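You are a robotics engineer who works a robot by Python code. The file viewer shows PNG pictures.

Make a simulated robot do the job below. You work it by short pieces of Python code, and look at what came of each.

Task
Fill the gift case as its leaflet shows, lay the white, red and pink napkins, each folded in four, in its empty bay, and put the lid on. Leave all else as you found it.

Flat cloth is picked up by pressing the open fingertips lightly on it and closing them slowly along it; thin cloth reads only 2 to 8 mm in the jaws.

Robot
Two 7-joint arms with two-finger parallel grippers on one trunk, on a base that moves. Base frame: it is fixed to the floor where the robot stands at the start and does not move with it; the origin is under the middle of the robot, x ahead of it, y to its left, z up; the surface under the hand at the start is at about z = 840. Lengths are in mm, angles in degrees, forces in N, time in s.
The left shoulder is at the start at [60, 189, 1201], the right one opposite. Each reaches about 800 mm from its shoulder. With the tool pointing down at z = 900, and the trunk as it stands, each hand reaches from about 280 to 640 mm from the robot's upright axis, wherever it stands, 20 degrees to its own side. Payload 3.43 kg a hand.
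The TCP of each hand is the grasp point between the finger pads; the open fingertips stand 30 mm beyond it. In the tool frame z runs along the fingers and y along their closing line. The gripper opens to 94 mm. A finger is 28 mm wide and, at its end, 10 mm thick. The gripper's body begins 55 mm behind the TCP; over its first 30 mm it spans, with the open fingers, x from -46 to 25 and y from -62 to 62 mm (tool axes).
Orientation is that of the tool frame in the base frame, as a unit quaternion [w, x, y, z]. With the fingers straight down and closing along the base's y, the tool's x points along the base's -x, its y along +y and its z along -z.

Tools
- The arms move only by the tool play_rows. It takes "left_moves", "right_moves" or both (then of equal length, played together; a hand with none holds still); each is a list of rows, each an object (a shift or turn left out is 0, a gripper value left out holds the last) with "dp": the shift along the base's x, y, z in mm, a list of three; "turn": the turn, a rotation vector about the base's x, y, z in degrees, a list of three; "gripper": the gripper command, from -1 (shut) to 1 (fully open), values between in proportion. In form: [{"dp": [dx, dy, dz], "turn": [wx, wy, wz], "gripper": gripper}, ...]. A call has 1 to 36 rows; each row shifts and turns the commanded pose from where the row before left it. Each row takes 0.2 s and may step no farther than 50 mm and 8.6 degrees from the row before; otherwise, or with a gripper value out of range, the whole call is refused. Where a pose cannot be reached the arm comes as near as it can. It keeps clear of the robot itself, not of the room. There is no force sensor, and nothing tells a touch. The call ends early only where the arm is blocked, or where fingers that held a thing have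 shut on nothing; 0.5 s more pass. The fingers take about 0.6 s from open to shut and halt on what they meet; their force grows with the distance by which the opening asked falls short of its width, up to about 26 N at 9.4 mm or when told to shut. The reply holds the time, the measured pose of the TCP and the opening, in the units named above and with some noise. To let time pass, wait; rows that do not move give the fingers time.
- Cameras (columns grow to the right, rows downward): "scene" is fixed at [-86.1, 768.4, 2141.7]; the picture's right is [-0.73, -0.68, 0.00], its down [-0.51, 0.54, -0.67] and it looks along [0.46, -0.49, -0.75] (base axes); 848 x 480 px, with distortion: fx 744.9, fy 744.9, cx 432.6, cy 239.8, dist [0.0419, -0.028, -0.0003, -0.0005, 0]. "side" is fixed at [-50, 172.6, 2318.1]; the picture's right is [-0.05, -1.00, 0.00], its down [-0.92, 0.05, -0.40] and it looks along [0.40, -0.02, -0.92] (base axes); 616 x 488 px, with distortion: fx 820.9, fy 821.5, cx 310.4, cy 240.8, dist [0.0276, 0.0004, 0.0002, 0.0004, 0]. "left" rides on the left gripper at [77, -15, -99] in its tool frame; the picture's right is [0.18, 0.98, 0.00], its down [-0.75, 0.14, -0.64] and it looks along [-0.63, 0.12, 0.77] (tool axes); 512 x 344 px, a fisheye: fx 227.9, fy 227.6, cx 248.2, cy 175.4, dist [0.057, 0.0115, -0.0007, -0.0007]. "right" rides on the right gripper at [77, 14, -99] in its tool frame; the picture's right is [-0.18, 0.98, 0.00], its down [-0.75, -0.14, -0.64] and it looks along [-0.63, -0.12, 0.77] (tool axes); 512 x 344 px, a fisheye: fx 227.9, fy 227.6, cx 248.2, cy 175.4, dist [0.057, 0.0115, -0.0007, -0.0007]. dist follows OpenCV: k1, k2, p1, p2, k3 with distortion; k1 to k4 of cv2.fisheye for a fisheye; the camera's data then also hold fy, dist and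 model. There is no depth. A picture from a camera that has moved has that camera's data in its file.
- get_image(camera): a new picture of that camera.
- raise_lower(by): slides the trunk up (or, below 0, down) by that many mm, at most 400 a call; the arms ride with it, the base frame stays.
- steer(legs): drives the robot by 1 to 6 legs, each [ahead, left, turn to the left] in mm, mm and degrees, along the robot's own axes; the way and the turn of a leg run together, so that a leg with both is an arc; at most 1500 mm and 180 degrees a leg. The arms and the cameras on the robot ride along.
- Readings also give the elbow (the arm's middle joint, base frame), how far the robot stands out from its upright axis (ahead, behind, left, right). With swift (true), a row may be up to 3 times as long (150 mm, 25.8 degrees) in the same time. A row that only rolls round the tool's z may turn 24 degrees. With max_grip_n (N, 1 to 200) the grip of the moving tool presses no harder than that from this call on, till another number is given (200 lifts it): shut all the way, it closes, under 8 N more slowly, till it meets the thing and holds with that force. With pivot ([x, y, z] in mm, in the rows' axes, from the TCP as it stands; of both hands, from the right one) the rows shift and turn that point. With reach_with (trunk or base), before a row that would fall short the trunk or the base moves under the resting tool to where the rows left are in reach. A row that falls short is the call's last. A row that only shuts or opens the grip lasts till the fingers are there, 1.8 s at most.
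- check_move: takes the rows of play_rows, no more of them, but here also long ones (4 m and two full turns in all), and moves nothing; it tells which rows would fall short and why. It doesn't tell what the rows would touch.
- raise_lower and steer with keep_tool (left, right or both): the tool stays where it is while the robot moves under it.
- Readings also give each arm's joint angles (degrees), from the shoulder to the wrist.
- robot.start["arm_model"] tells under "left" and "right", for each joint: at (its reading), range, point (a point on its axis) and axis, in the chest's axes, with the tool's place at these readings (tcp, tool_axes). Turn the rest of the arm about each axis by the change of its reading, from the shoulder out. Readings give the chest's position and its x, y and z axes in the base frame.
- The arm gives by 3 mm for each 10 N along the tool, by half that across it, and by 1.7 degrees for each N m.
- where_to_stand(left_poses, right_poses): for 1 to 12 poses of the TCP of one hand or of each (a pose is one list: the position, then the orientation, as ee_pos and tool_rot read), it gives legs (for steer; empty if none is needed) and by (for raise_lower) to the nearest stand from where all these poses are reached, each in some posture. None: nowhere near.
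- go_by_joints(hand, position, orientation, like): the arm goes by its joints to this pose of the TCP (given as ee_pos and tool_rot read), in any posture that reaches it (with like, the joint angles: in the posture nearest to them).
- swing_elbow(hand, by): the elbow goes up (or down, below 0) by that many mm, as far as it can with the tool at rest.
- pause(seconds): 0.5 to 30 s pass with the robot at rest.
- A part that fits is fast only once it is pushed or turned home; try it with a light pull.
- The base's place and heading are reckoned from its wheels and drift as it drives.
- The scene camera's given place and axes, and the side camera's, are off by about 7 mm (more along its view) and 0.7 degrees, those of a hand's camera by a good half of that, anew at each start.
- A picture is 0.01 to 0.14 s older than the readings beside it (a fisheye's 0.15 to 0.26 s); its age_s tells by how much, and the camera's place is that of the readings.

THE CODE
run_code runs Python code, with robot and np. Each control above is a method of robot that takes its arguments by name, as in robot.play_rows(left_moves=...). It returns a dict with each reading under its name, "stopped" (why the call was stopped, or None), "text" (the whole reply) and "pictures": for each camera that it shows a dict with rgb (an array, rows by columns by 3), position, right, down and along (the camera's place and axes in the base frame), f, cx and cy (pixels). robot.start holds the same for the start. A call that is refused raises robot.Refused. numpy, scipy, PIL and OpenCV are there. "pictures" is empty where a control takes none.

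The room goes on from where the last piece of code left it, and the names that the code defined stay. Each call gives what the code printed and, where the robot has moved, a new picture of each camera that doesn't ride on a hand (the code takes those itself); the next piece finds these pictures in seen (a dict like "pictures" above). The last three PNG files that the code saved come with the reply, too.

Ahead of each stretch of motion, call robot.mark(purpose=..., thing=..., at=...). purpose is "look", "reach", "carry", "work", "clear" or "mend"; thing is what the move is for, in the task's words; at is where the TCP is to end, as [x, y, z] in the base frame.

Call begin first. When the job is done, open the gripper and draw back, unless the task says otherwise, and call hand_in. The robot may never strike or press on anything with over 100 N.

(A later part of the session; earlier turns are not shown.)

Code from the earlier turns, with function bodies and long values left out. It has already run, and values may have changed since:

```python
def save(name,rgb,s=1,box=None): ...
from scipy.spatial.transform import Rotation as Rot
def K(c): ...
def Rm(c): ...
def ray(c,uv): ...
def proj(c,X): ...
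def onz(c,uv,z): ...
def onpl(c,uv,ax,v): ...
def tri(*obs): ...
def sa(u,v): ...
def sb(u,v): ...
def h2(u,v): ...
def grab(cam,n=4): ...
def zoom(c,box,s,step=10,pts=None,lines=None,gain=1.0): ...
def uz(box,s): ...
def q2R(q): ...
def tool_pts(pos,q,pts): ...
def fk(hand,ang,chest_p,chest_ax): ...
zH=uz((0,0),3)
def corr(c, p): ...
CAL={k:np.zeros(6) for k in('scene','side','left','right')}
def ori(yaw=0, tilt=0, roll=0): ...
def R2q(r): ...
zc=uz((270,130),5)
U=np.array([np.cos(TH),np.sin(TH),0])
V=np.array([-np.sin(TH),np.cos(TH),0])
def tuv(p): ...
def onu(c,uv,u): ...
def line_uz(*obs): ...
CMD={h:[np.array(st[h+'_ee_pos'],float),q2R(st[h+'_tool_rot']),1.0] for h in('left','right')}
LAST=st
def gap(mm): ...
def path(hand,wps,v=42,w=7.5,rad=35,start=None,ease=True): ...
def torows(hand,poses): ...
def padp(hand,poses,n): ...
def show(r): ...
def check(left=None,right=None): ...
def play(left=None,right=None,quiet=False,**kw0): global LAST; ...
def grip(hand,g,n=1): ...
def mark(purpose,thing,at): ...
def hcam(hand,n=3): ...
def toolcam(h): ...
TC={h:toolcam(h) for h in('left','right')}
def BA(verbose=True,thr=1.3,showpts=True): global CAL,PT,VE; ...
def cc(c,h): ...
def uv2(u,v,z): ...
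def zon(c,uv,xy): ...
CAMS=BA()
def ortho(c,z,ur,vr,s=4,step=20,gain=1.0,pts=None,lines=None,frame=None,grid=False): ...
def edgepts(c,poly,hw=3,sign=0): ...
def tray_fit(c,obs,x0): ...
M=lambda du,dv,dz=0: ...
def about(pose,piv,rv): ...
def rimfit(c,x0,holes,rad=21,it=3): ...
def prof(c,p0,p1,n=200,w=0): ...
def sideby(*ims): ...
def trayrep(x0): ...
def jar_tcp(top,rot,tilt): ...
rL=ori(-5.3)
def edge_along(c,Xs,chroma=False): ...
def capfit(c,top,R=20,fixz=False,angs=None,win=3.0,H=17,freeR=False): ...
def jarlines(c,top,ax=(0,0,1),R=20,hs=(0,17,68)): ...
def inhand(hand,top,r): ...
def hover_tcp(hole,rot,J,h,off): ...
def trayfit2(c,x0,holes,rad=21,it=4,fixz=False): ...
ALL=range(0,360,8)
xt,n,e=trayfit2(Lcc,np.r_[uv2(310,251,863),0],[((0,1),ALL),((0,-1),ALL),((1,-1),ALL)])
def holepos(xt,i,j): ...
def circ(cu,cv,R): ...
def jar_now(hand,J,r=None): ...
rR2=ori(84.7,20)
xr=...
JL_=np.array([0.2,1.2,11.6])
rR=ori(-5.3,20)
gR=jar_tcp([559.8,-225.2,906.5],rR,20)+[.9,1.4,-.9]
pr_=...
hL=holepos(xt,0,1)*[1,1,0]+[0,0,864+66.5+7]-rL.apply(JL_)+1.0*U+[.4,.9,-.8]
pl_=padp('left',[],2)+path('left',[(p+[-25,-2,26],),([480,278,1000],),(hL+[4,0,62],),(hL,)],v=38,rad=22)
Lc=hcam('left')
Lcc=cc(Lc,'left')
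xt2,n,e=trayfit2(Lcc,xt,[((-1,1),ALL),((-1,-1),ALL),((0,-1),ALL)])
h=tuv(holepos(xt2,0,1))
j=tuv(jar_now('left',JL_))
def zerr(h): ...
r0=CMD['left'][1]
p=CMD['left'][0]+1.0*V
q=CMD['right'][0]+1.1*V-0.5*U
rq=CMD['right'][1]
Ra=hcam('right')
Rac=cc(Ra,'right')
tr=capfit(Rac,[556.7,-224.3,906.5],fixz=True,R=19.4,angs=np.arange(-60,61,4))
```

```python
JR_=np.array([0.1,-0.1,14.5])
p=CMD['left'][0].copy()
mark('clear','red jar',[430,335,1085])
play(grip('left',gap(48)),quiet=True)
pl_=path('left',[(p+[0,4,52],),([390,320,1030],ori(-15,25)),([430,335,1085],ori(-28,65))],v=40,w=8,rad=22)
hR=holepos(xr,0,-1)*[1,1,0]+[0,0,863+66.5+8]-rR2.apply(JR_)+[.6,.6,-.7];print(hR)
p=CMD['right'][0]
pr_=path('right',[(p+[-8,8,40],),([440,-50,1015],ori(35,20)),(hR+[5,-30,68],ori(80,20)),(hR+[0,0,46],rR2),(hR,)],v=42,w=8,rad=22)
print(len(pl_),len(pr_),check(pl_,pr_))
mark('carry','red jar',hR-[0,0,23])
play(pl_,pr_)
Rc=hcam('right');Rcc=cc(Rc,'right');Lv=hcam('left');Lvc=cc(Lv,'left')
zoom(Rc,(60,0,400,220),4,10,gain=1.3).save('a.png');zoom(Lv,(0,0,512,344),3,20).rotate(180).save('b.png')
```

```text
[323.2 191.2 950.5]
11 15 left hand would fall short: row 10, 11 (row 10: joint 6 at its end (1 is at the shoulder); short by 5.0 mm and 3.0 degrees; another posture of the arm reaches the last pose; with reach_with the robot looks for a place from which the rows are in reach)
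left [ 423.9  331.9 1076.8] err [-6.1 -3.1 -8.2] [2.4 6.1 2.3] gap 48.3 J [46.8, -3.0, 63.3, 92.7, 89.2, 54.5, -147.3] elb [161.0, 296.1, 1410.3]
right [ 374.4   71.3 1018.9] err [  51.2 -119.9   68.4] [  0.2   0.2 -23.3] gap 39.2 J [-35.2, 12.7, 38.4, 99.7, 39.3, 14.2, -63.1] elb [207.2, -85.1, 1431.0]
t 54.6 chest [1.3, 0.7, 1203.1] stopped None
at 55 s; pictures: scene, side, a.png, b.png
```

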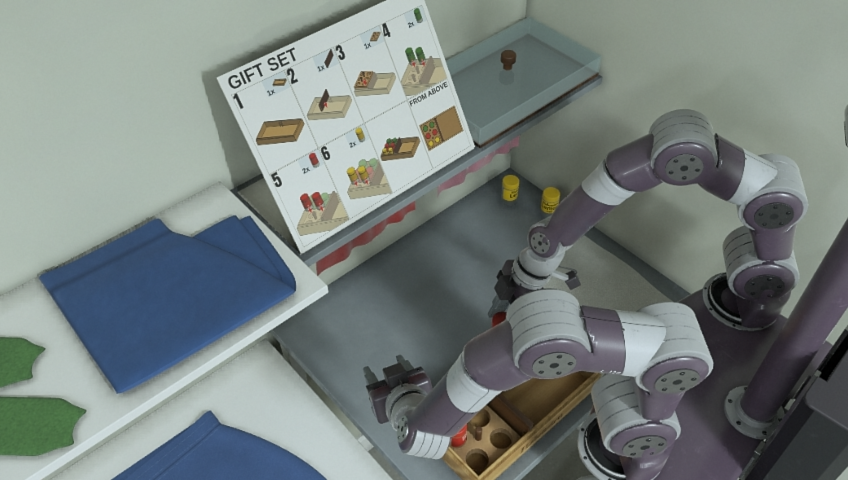

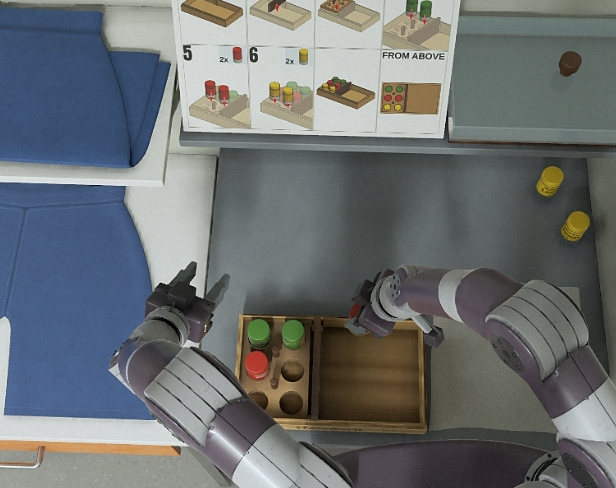

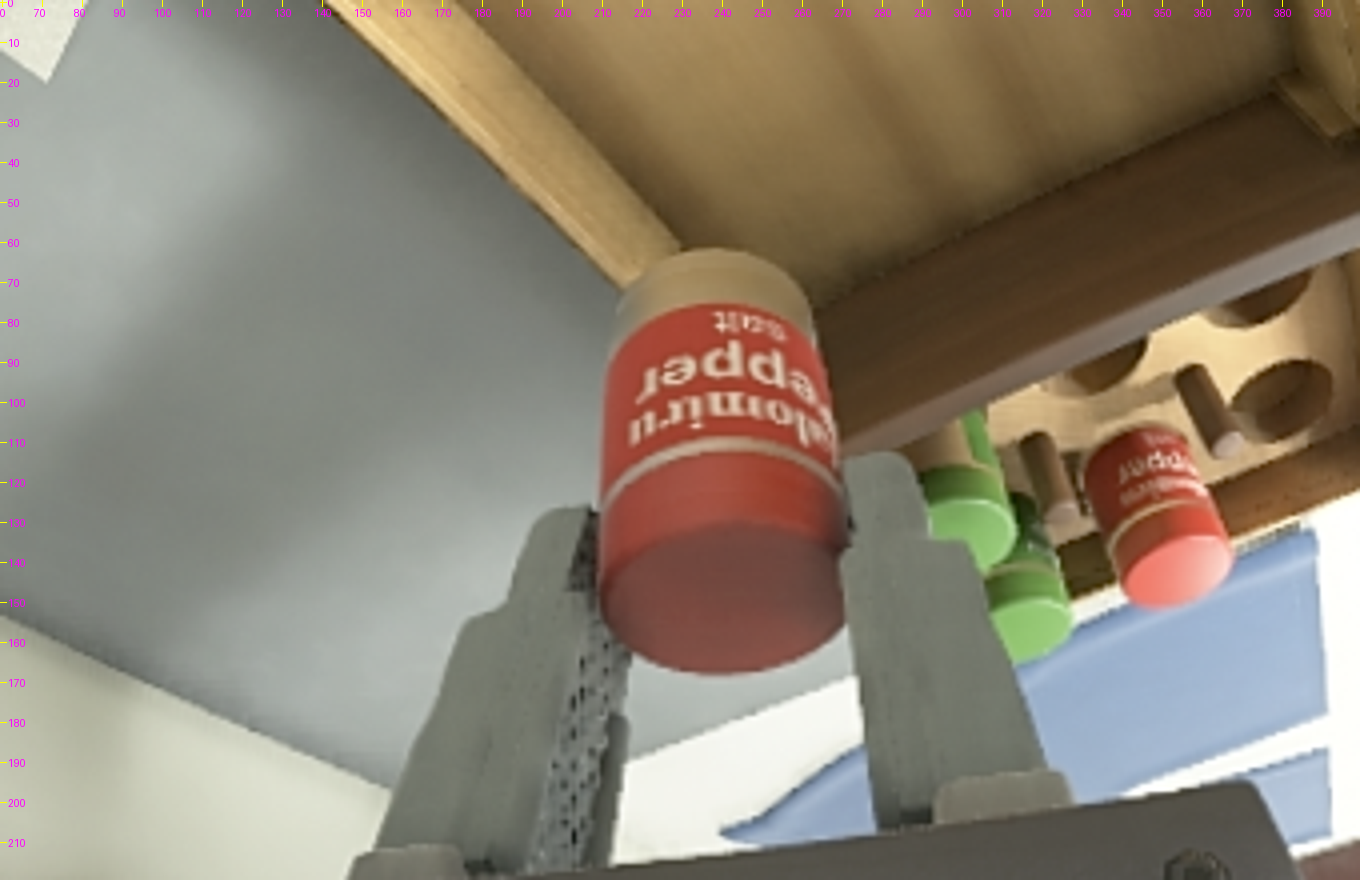

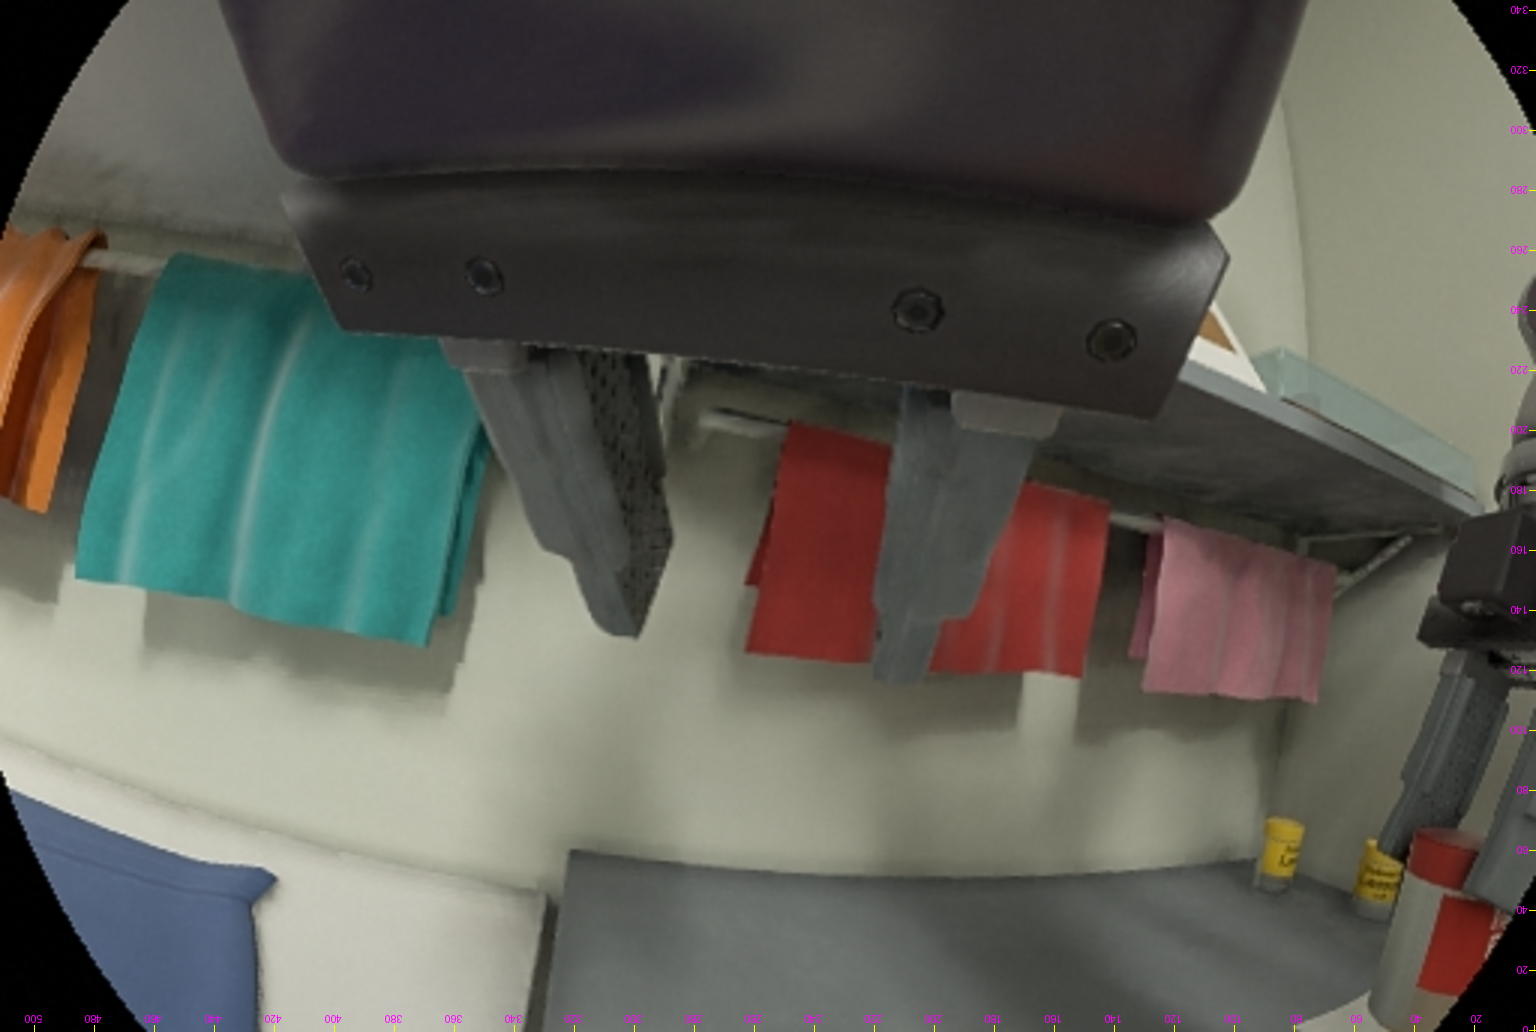

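```python
print(LAST['text']); print([k for k in LAST.keys()])
_play=play
def play(left=None,right=None,quiet=False,nocheck=False,**kw):
    if not nocheck:
        t=check(left,right)
        if 'every row' not in t: raise RuntimeError(t)
    r=_play(left,right,quiet,**kw)
    for h in('left','right'):
        if np.linalg.norm(np.array(r[h+'_ee_pos'])-CMD[h][0])>12: print(r['text']);raise RuntimeError('off '+h)
    return r
def resync(h,e=(-.7,-.8,1.)): CMD[h][0]=np.array(LAST[h+'_ee_pos'])-e;CMD[h][1]=q2R(LAST[h+'_tool_rot'])
print(pr_[9][0],pl_[9][0])
im=zoom(Lv,(40,90,300,230),5,10,gain=1.4);im.save('a.png')
```

```text
time_s: 54.6
left_ee_pos: [423.9, 331.9, 1076.8]
left_tool_rot: [0.475, 0.191, 0.851, -0.113]
left_finger_gap: 48.3
left_joint angles: [46.8, -3.0, 63.3, 92.7, 89.2, 54.5, -147.3]
left_elbow: [161.0, 296.1, 1410.3]
left hand out of reach, approached as far as the arm can: row 10 (row 10: joint 6 at its end (1 is at the shoulder); short by 5.0 mm and 3.0 degrees)
right_ee_pos: [374.4, 71.3, 1018.9]
right_tool_rot: [0.149, -0.502, 0.847, 0.091]
right_finger_gap: 39.2
right_joint angles: [-35.2, 12.7, 38.4, 99.7, 39.3, 14.2, -63.1]
right_elbow: [207.2, -85.1, 1431.0]
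left joints allow a turn about the tool's z of: [30.0, -330.0]
right joints allow a turn about the tool's z of: [260.0, -130.0]
trunk travel left (down, up): [-776.0, 214.0]
robot x, y, heading: [1.5, -0.9, 0.1]
stands out: [460.0, 230.0, 470.0, 280.0]
chest position: [1.3, 0.7, 1203.1]
chest axes: [[1.0, 0.0, -0.0011], [0.0, 1.0, -0.0007], [0.0011, 0.0007, 1.0]]
['stopped', 'text', 'time_s', 'left_ee_pos', 'left_tool_rot', 'left_finger_gap', 'left_joint angles', 'left_elbow', 'left hand out of reach, approached as far as the arm can', 'right_ee_pos', 'right_tool_rot', 'right_finger_gap', 'right_joint angles', 'right_elbow', "left joints allow a turn about the tool's z of", "right joints allow a turn about the tool's z of", 'trunk travel left (down, up)', 'robot x, y, heading', 'stands out', 'chest position', 'chest axes', 'pictures']
[ 374.7   73.3 1017. ] [ 426.6  333.7 1080.3]
at 55 s; pictures: a.png
```

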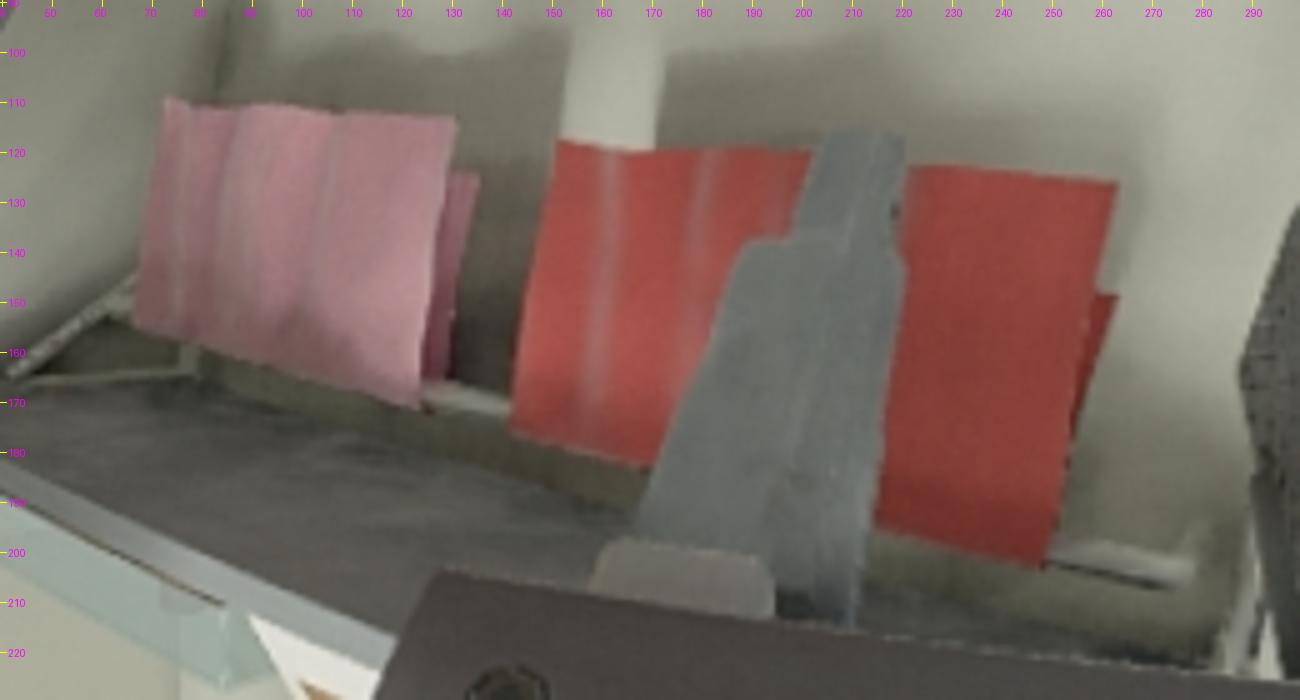

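```python
CMD['right']=list(pr_[9]);resync('left')
play(None,pr_[10:])
Rc=hcam('right');Rcc=cc(Rc,'right')
xr2,n,e=trayfit2(Rcc,xr+[0,0,2,0],[((-1,-1),range(0,180,6)),((-1,1),range(100,350,6)),((1,-1),range(180,260,6))]);print(tuv(xr2[:3]),np.degrees(xr2[3]),n,e)
h=tuv(holepos(xr2,0,-1));j=tuv(jar_now('right',JR_));print(h,j)
sideby(ortho(Rcc,xr2[2],(215,395),(190,320),5,10,gain=1.2,lines=[circ(*tuv(holepos(xr2,i,jj))[:2],21) for i in(1,0,-1) for jj in(1,-1)]),ortho(Rcc,j[2]-66.5,(h[0]-28,h[0]+28),(h[1]-30,h[1]+25),12,5,gain=1.3,lines=[circ(j[0],j[1],19.6)])).save('a.png')
zoom(Rc,(60,0,400,220),4,10,gain=1.3).save('b.png')
```

```text
left [ 423.5  332.6 1077.1] err [-1.1 -0.1  1.3] [0.  0.1 0. ] gap 48.3 J [46.8, -3.1, 63.3, 92.8, 89.1, 54.5, -147.1] elb [160.0, 295.1, 1411.1]
right [322.3 189.6 951.5] err [-0.9 -1.6  1. ] [ 0.1  0.1 -0.2] gap 39.2 J [-50.3, 28.4, 41.8, 80.7, 43.3, 16.5, -74.7] elb [210.8, -7.0, 1364.0]
t 56.1 chest [1.2, 1.7, 1203.2] stopped None
[304.5 256.9 862.2] -0.6672173681035404 73 0.12179515428219645
[304.1 225.9 862.2] [303.5 223.5 937.9]
at 56 s; pictures: scene, side, a.png, b.png
```

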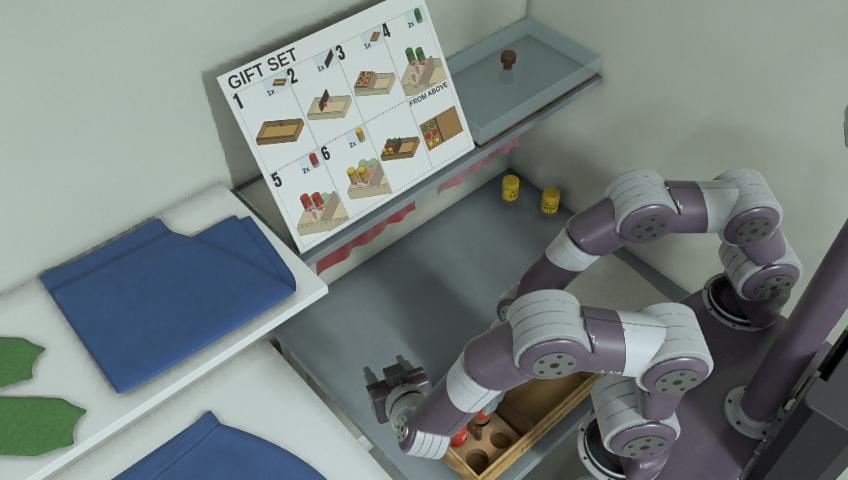

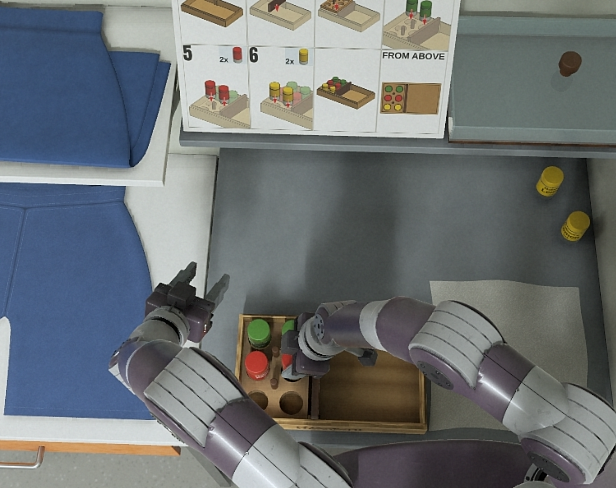

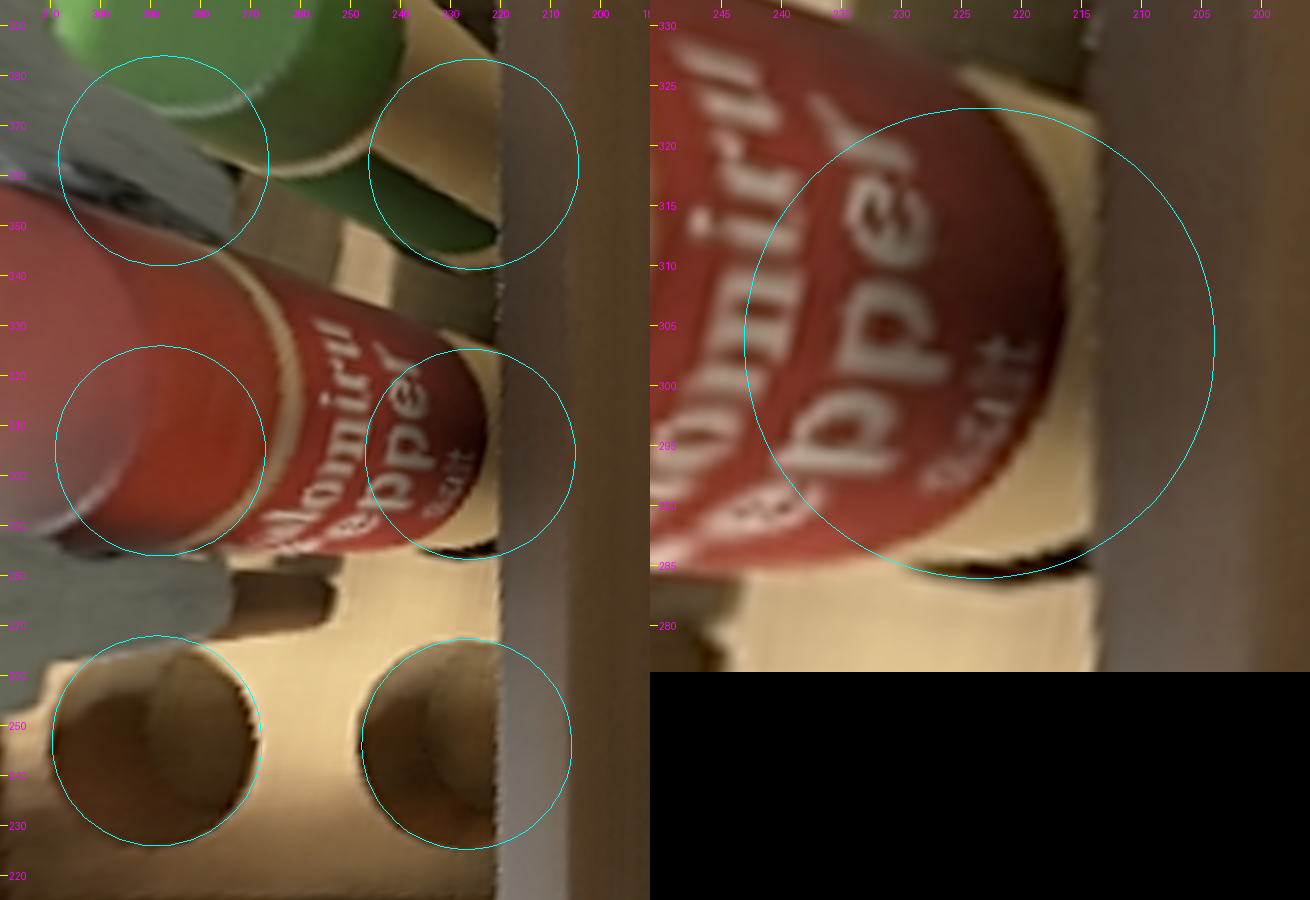

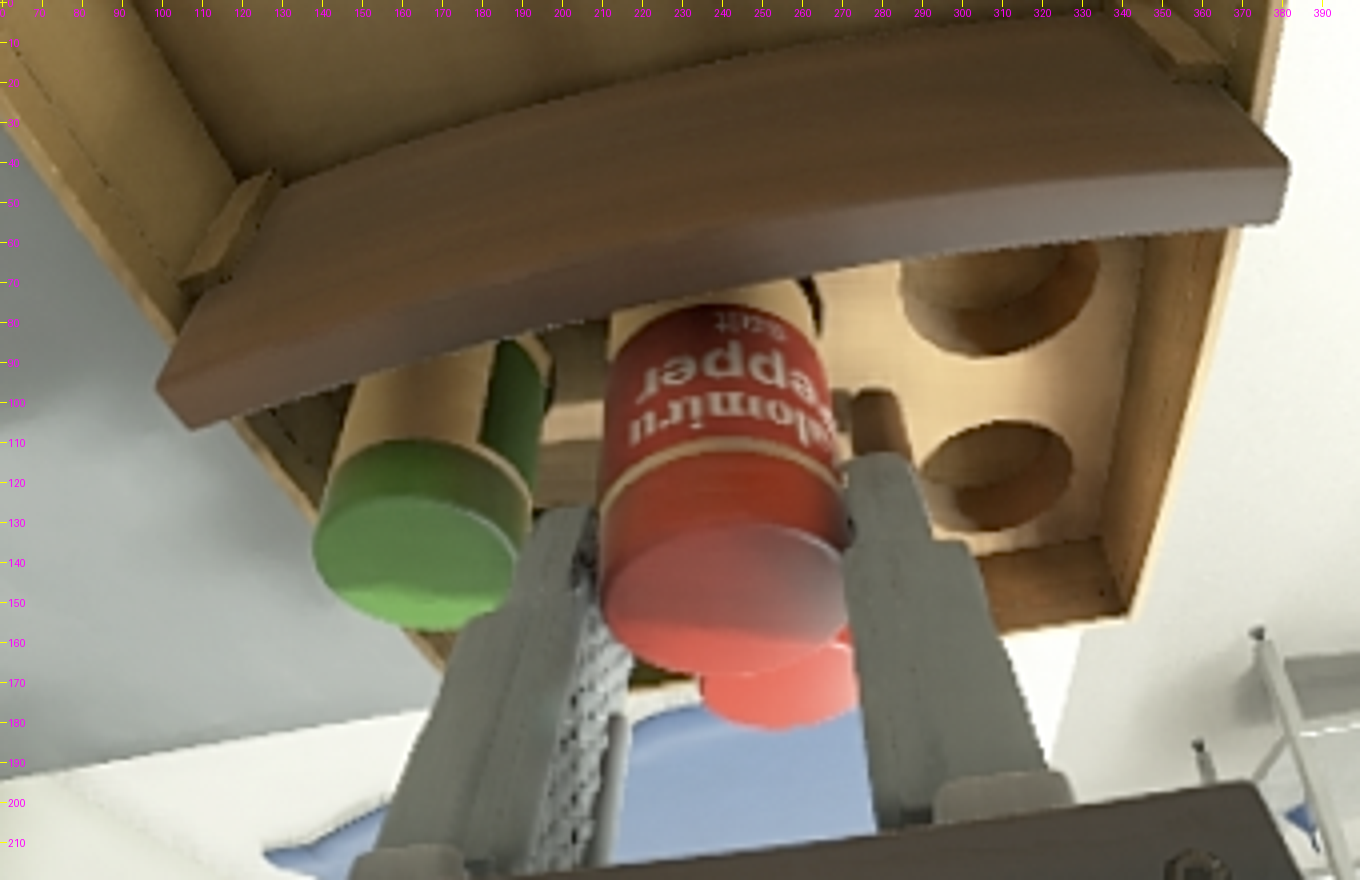

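```python
r0=CMD['right'][1];p=CMD['right'][0]+1.7*V
play(None,[(p-[0,0,2],r0,-1),(p-[0,0,7],r0,-1),(p-[0,0,14],r0,-1)])
if zerr('right')<2:
    p[2]=927
    play(None,path('right',[(p,)],v=6))
Rc=hcam('right');zoom(Rc,(60,0,400,220),4,10,gain=1.3).save('b.png')
```

```text
left [ 423.7  332.9 1077. ] err [-0.9  0.2  1.2] [0.  0.1 0. ] gap 48.3 J [46.8, -3.1, 63.3, 92.8, 89.1, 54.5, -147.1] elb [160.1, 296.1, 1411.1]
right [322.3 191.8 937.1] err [-1.1 -1.1  0.6] [ 0.1  0.1 -0.2] gap 39.2 J [-50.5, 30.0, 43.6, 78.2, 45.3, 15.8, -76.6] elb [213.9, -2.9, 1352.8]
t 57.0 chest [1.3, 1.9, 1203.2] stopped None
left [ 423.4  332.7 1077.2] err [-1.2  0.   1.4] [0.  0.1 0. ] gap 48.3 J [46.8, -3.1, 63.3, 92.8, 89.1, 54.5, -147.1] elb [160.1, 296.1, 1411.1]
right [322.7 191.7 929.5] err [-0.7 -1.2  2.5] [ 0.1  0.1 -0.2] gap 39.2 J [-50.4, 30.9, 44.6, 76.7, 46.4, 15.6, -77.7] elb [215.1, -0.8, 1346.2]
t 58.1 chest [0.9, 1.7, 1203.2] stopped None
at 58 s; pictures: scene, side, b.png
```

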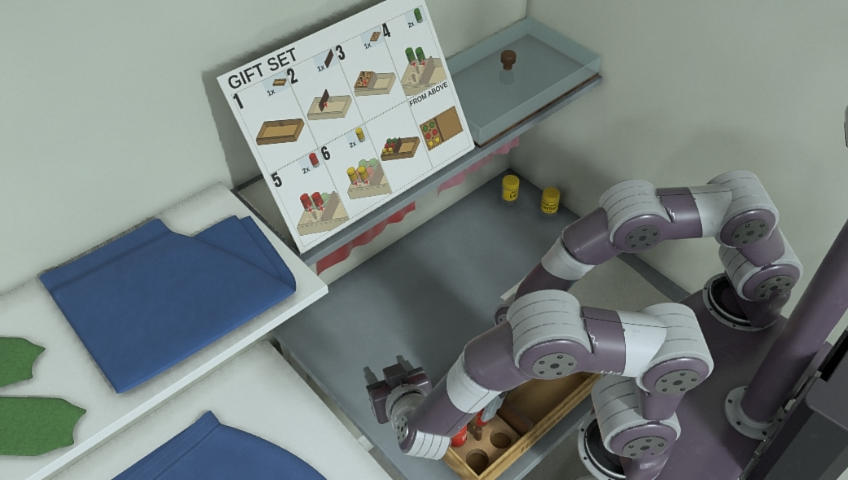

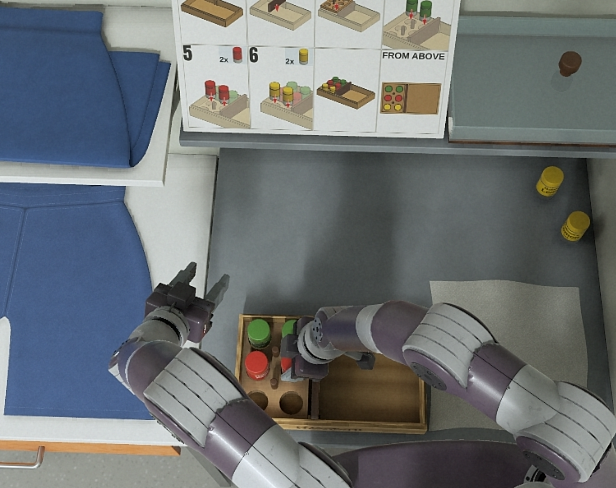

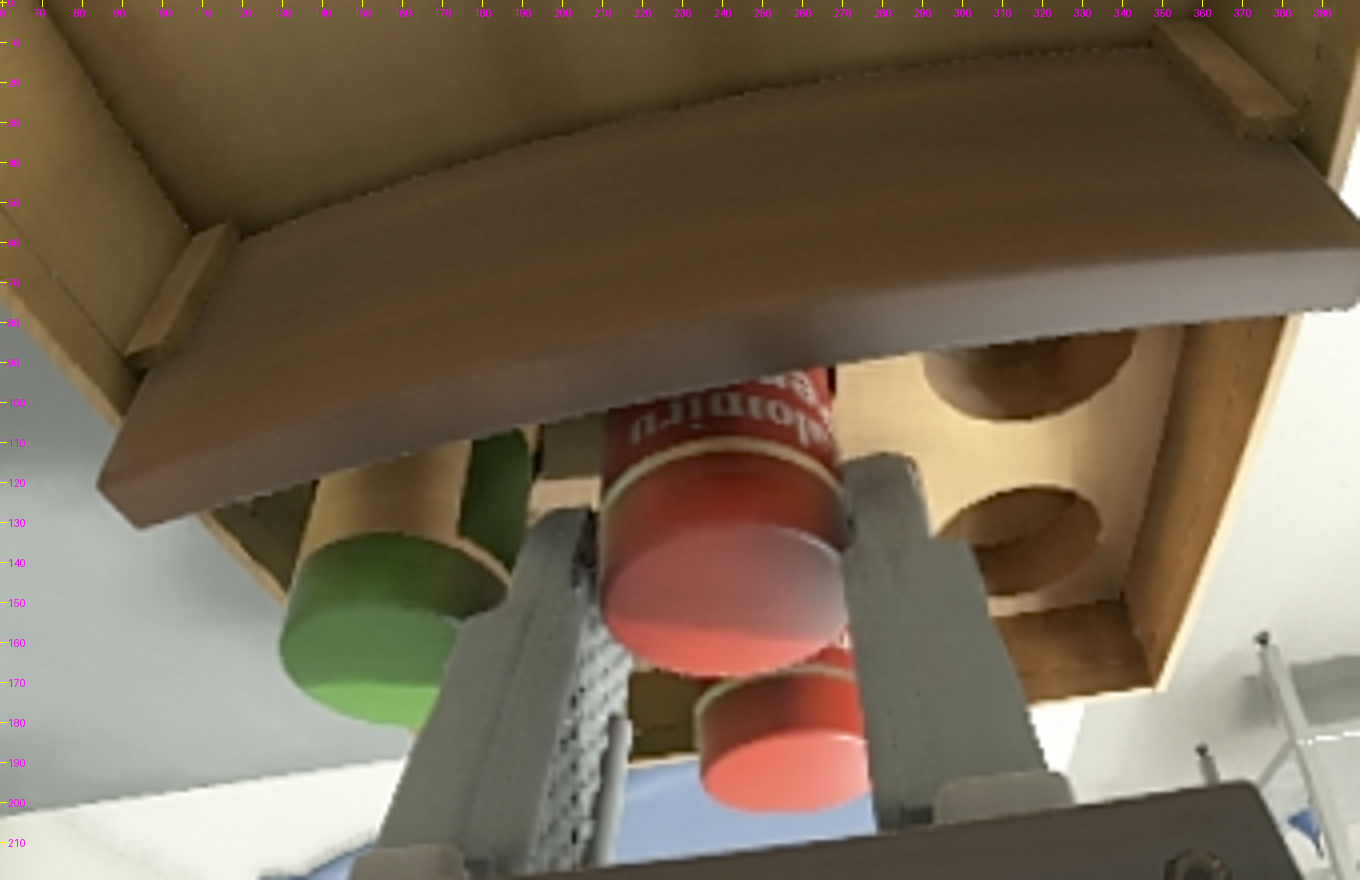

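```python
def mkcam(h,pos,rot):
    c=dict(corr(TC[h],CAL[h]));c['position']=np.array(pos)+rot.apply(c['position'])
    for k in('right','down','along'): c[k]=rot.apply(c[k])
    return c
Rold=mkcam('right',np.array([595.8,-195.4,972.3])+[0,-3.5,1.5],Rot.from_rotvec(np.radians([0,.1,.2]))*ori(-5.3,20))
zv=uz((40,90),5);Sc=CAMS['S']
N={}
N['pinkBR']=tri((Lvc,zv(165,98)),(Sc,zc(1245,82)),(CAMS['R5'],zH(158,910)),(CAMS['L1'],zH(52,905)))
N['pinkBL']=tri((Lvc,zv(456,118)),(Sc,zc(845,315)),(Rold,h2(878,497)))
N['redBR']=tri((Lvc,zv(556,141)),(Sc,zc(725,398)),(Rold,h2(983,475)))
N['redBL']=tri((Lvc,zv(1117,184)),(Sc,zc(240,726)),(CAMS['R0'],zH(1349,906)))
for k,v in N.items(): print(k,v[0],tuv(v[0]),v[1])
for u in (680,690,700,710):
    print(u,[tuv(onu(Lvc,zv(*uv),u)) for uv in((133,325),(418,408),(510,432),(1045,568),(1190,572),(478,176),(1118,296))],tuv(onu(Rold,h2(963,510),u)))
print('shelf underside',[tuv(onu(Lvc,zv(*uv),u)) for uv,u in(((222,604),548),((222,604),555),((0,490),548),((180,370),776),((900,610),776))])
Sx=grab('scene');ortho(Sc|{'rgb':Sx['rgb']},1030,(620,760),(-280,340),2,20).save('a.png')
```

```text
pinkBR [ 650.  -310.  1033.3] [ 675.8 -248.6 1033.3] [1.3 2.6 1.6 3.4]
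pinkBL [ 676.5  -70.3 1032.7] [ 680.1   -7.5 1032.7] [1.6 5.8 4.8]
redBR [ 682.5   -5.6 1035.9] [ 680.1   57.4 1035.9] [2.  0.8 1.5]
redBL [ 705.1  244.5 1025.6] [ 679.5  308.6 1025.6] [1.1 0.3 1.4]
680 [array([ 680. , -263.9, 1168.1]), array([ 680. ,   -8.4, 1170.6]), array([ 680. ,   51.3, 1170.5]), array([ 680. ,  306.4, 1172.2]), array([ 680. ,  360.4, 1161.6]), array([ 680. ,   13.9, 1057.5]), array([ 680. ,  315.8, 1067. ])] [ 680.    38.4 1045.4]
690 [array([ 690. , -280. , 1170.6]), array([ 690. ,  -18.3, 1173.2]), array([ 690. ,   43. , 1173.1]), array([ 690. ,  304.3, 1174.9]), array([ 690. ,  359.6, 1164. ]), array([ 690. ,    4.6, 1057.4]), array([ 690. ,  313.9, 1067. ])] [ 690.    47.9 1045.7]
700 [array([ 700. , -296.1, 1173.2]), array([ 700. ,  -28.1, 1175.9]), array([ 700. ,   34.6, 1175.7]), array([ 700. ,  302.1, 1177.6]), array([ 700. ,  358.7, 1166.3]), array([ 700. ,   -4.7, 1057.2]), array([ 700. ,  312. , 1067.1])] [ 700.    57.4 1046. ]
710 [array([ 710. , -312.2, 1175.7]), array([ 710. ,  -37.9, 1178.5]), array([ 710. ,   26.2, 1178.3]), array([ 710. ,  300. , 1180.2]), array([ 710. ,  357.9, 1168.7]), array([ 710. ,  -13.9, 1057.1]), array([ 710. ,  310.1, 1067.2])] [ 710.    66.9 1046.2]
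shelf underside [array([ 548. ,   17.1, 1233.3]), array([ 555. ,    7.6, 1237.5]), array([ 548. , -172.7, 1231.3]), array([ 776. , -351.3, 1215.1]), array([ 776. ,  218.4, 1235.3])]
at 58 s; pictures: a.png
```

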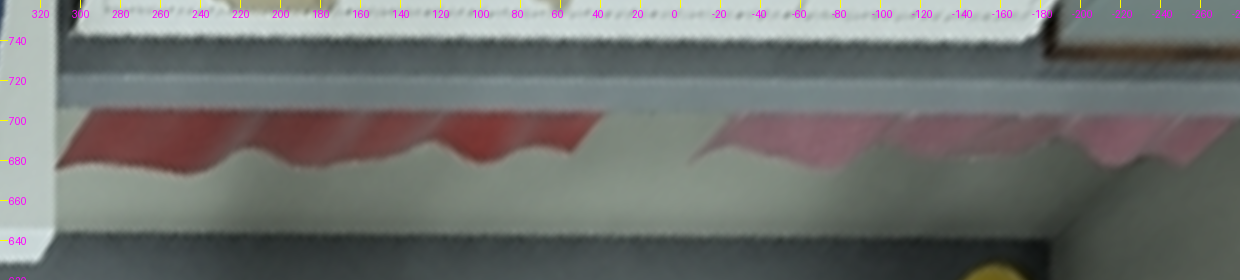

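```python
RredTCP=np.array(LAST['right_ee_pos'])
p=CMD['right'][0].copy();p[2]=928.3;r0=CMD['right'][1]
mark('clear','red jar',p+[0,0,50])
play(None,[(p,r0,gap(45.5))],quiet=True)
rY=ori(-5.3,35);gR=jar_tcp([667.9,-318,906.5],rY,35)+[.9,1.6,-1.1];print(gR)
pr_=path('right',[(p+[0,-6,48],None,gap(48)),([440,-50,985],ori(30,25),gap(62)),(gR+[-75,35,32],rY),(gR+[-14,1,4],None,gap(62))],v=46,w=8,rad=28)
mark('reach','yellow jar',gR)
play(None,pr_)
Ra=hcam('right');Rac=cc(Ra,'right')
tr=capfit(Rac,[667.9,-318,906.5],fixz=True,R=19.4,win=4,angs=np.arange(-70,71,4));print(tr,inhand('right',tr[0],LAST))
zoom(Ra,(0,0,512,344),3,20,lines=jarlines(Rac,tr[0],R=19.6,hs=(0,14,67)),gain=1.1).save('b.png')
```

```text
[ 655.3 -315.2  917.6]
left [ 423.1  331.9 1076.9] err [-1.5 -0.8  1.1] [-0.3 -0.2 -0. ] gap 48.3 J [47.2, -3.9, 65.6, 91.1, 88.8, 55.1, -146.8] elb [158.9, 296.0, 1409.2]
right [ 639.8 -316.   923.4] err [-1.5 -1.8  1.8] [0.1 0.  0.2] gap 61.1 J [14.2, 50.5, 34.3, 57.8, 63.3, 5.8, -70.6] elb [335.0, -259.2, 1286.1]
t 62.9 chest [1.6, 0.2, 1205.0] stopped None
(array([ 667.6, -318.4,  906.5]), 19.4, 34, 0.005867235765277812) [-13.2   0.1  29.8]
at 63 s; pictures: scene, side, b.png
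```

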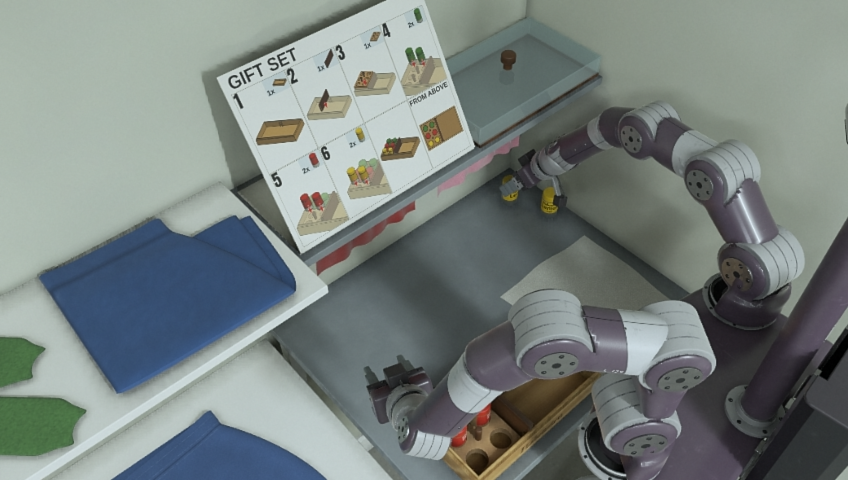

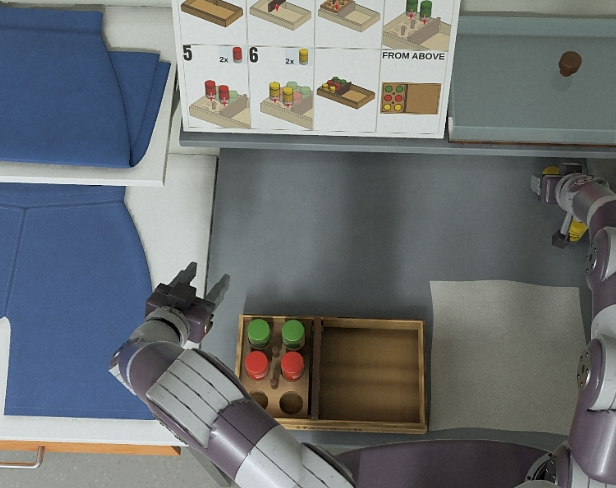

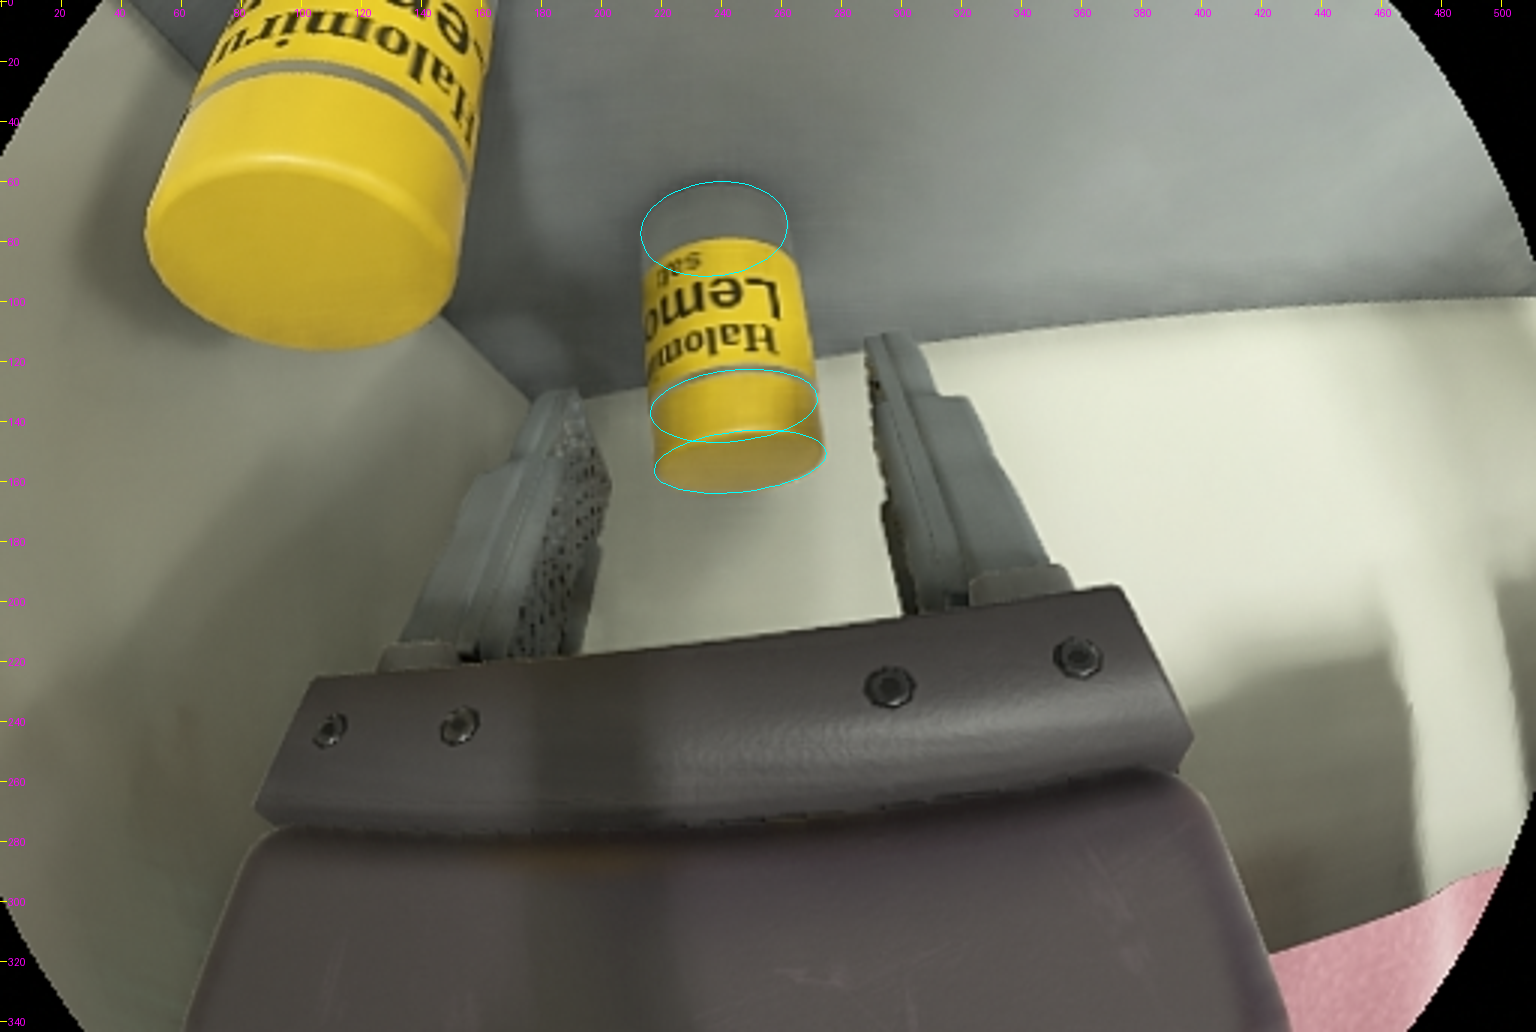

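```python
gR=jar_tcp([667.6,-318.4,906.5],rY,35)+[1.3,1.7,-1.6]
play(None,path('right',[(gR,None,gap(54))],v=12),quiet=True)
play(None,grip('right',-1))
Ra=hcam('right');Rac=cc(Ra,'right')
tr=capfit(Rac,[667.6,-318.4,906.5],fixz=True,R=19.4,angs=np.arange(-60,61,4));JR_=inhand('right',tr[0],LAST);print(tr,JR_)
zoom(Ra,(160,30,340,200),6,10,lines=jarlines(Rac,tr[0],R=19.6,hs=(0,14,67)),gain=1.1).save('b.png')
rY2=ori(84.7,35)
hR=uv2(245.7,287.3,863+66.5+8)-rY2.apply(JR_)+[.9,1.3,-.8];print(hR)
p=CMD['right'][0]
pr_=path('right',[(p+[-14,8,12],),([575,-230,965],),([420,-20,1012],ori(40,35)),(hR+[2,-45,70],ori(80,35)),(hR+[0,0,55],rY2),(hR,)],v=44,w=8,rad=22)
print(len(pr_),check(None,pr_))
```

```text
left [ 423.4  332.1 1076.7] err [-1.2 -0.6  0.9] [-0.3 -0.2 -0. ] gap 48.3 J [47.2, -3.8, 65.6, 91.0, 88.8, 55.1, -146.9] elb [158.9, 296.0, 1408.0]
right [ 655.2 -317.8  919. ] err [-0.2 -2.3  1.9] [ 0.1  0.  -0.1] gap 39.4 J [14.0, 58.2, 22.7, 61.2, 58.6, 6.0, -65.5] elb [348.0, -260.9, 1280.0]
t 65.5 chest [1.8, 0.3, 1205.0] stopped None
(array([ 665.6, -318.6,  906.5]), 19.4, 31, 0.07462587789032327) [-1.4  0.2 16.2]
[271.3 254.2 949.2]
19 every row is in reach
at 66 s; pictures: scene, side, b.png
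```

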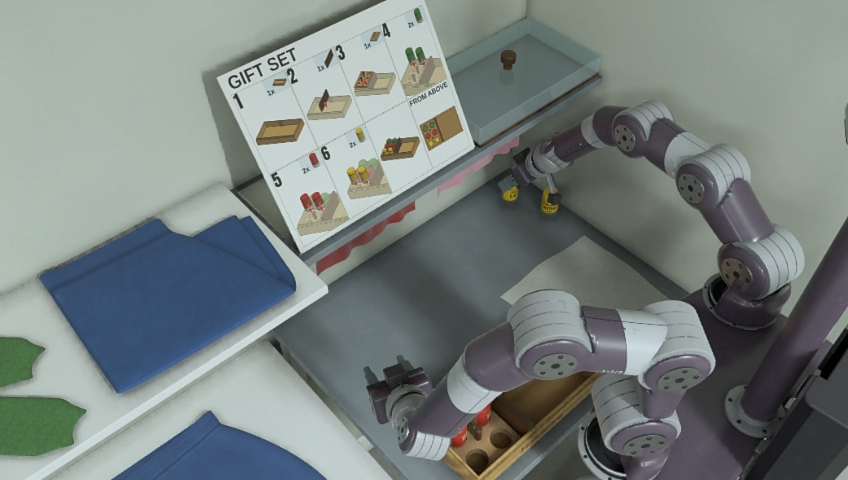

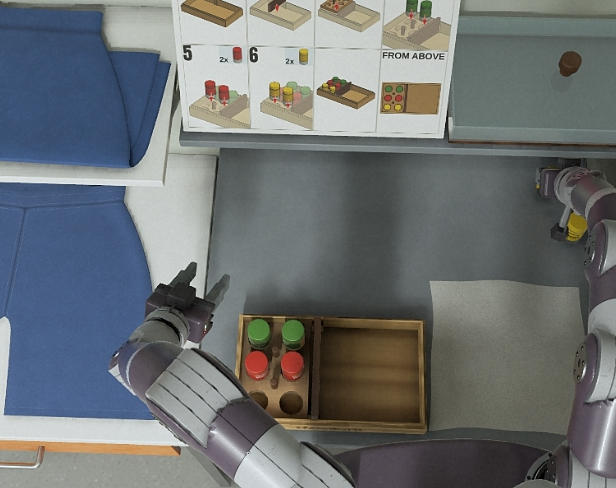

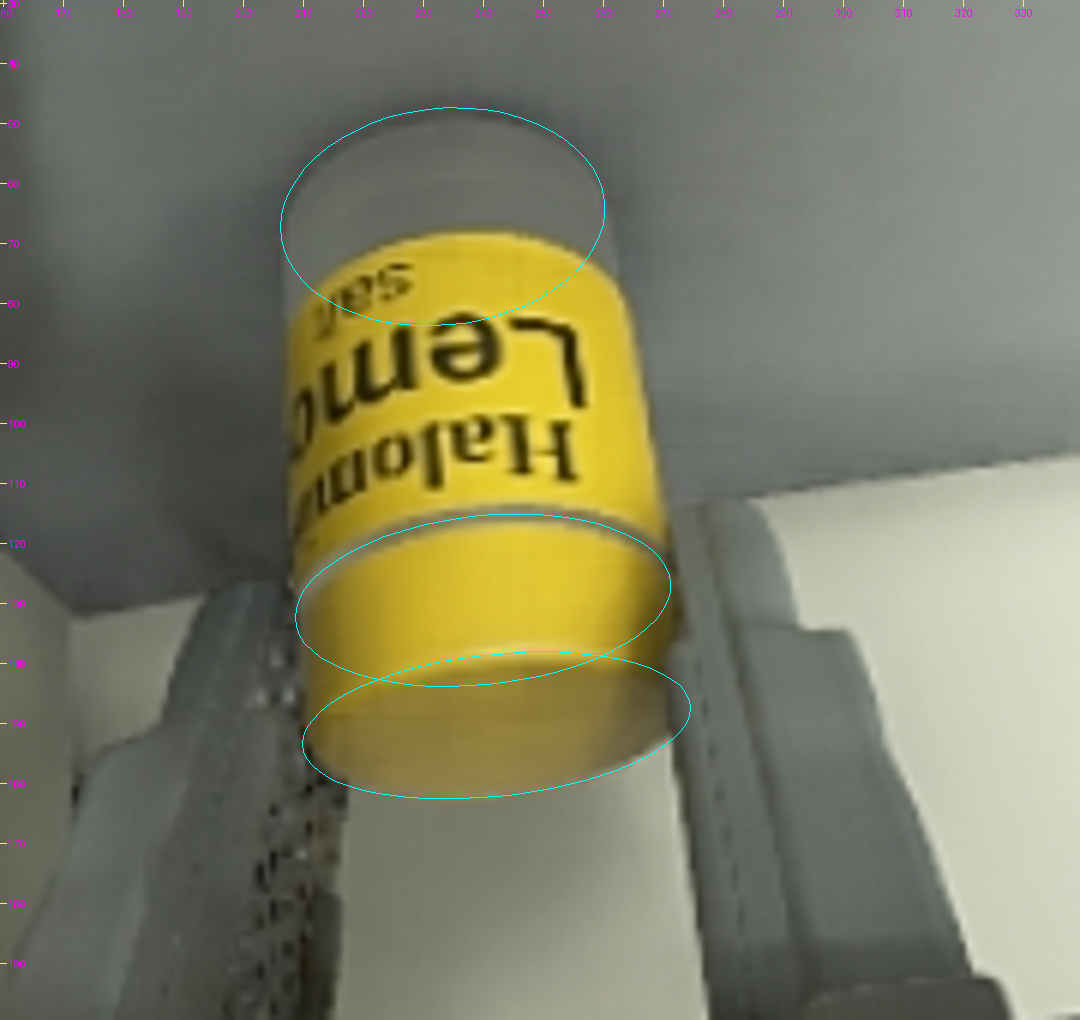

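```python
mark('carry','yellow jar',hR-[0,0,23])
play(None,pr_)
Rc=hcam('right');Rcc=cc(Rc,'right');Sx=grab('scene');Dx=grab('side')
j=tuv(jar_now('right',JR_));print(j)
zoom(Rc,(60,0,400,220),4,10,gain=1.3).save('b.png')
sideby(zoom(Sx,(440,410,530,480),9,10,gain=1.3),zoom(Dx,(230,340,320,430),7,10,gain=1.3)).save('a.png')
```

```text
left [ 423.3  332.4 1076.7] err [-1.3 -0.3  0.9] [-0.3 -0.3  0. ] gap 48.3 J [46.9, -4.2, 66.4, 90.4, 88.9, 55.0, -146.6] elb [159.0, 295.1, 1408.0]
right [270.2 253.2 950.5] err [-1.1 -1.   1.3] [0.4 0.2 0.1] gap 39.4 J [-58.3, 15.6, 73.9, 57.3, 86.9, 15.0, -108.9] elb [165.9, -17.2, 1326.0]
t 69.8 chest [0.9, 1.8, 1205.9] stopped None
[245.4 287.6 938.1]
at 70 s; pictures: scene, side, b.png, a.png
```

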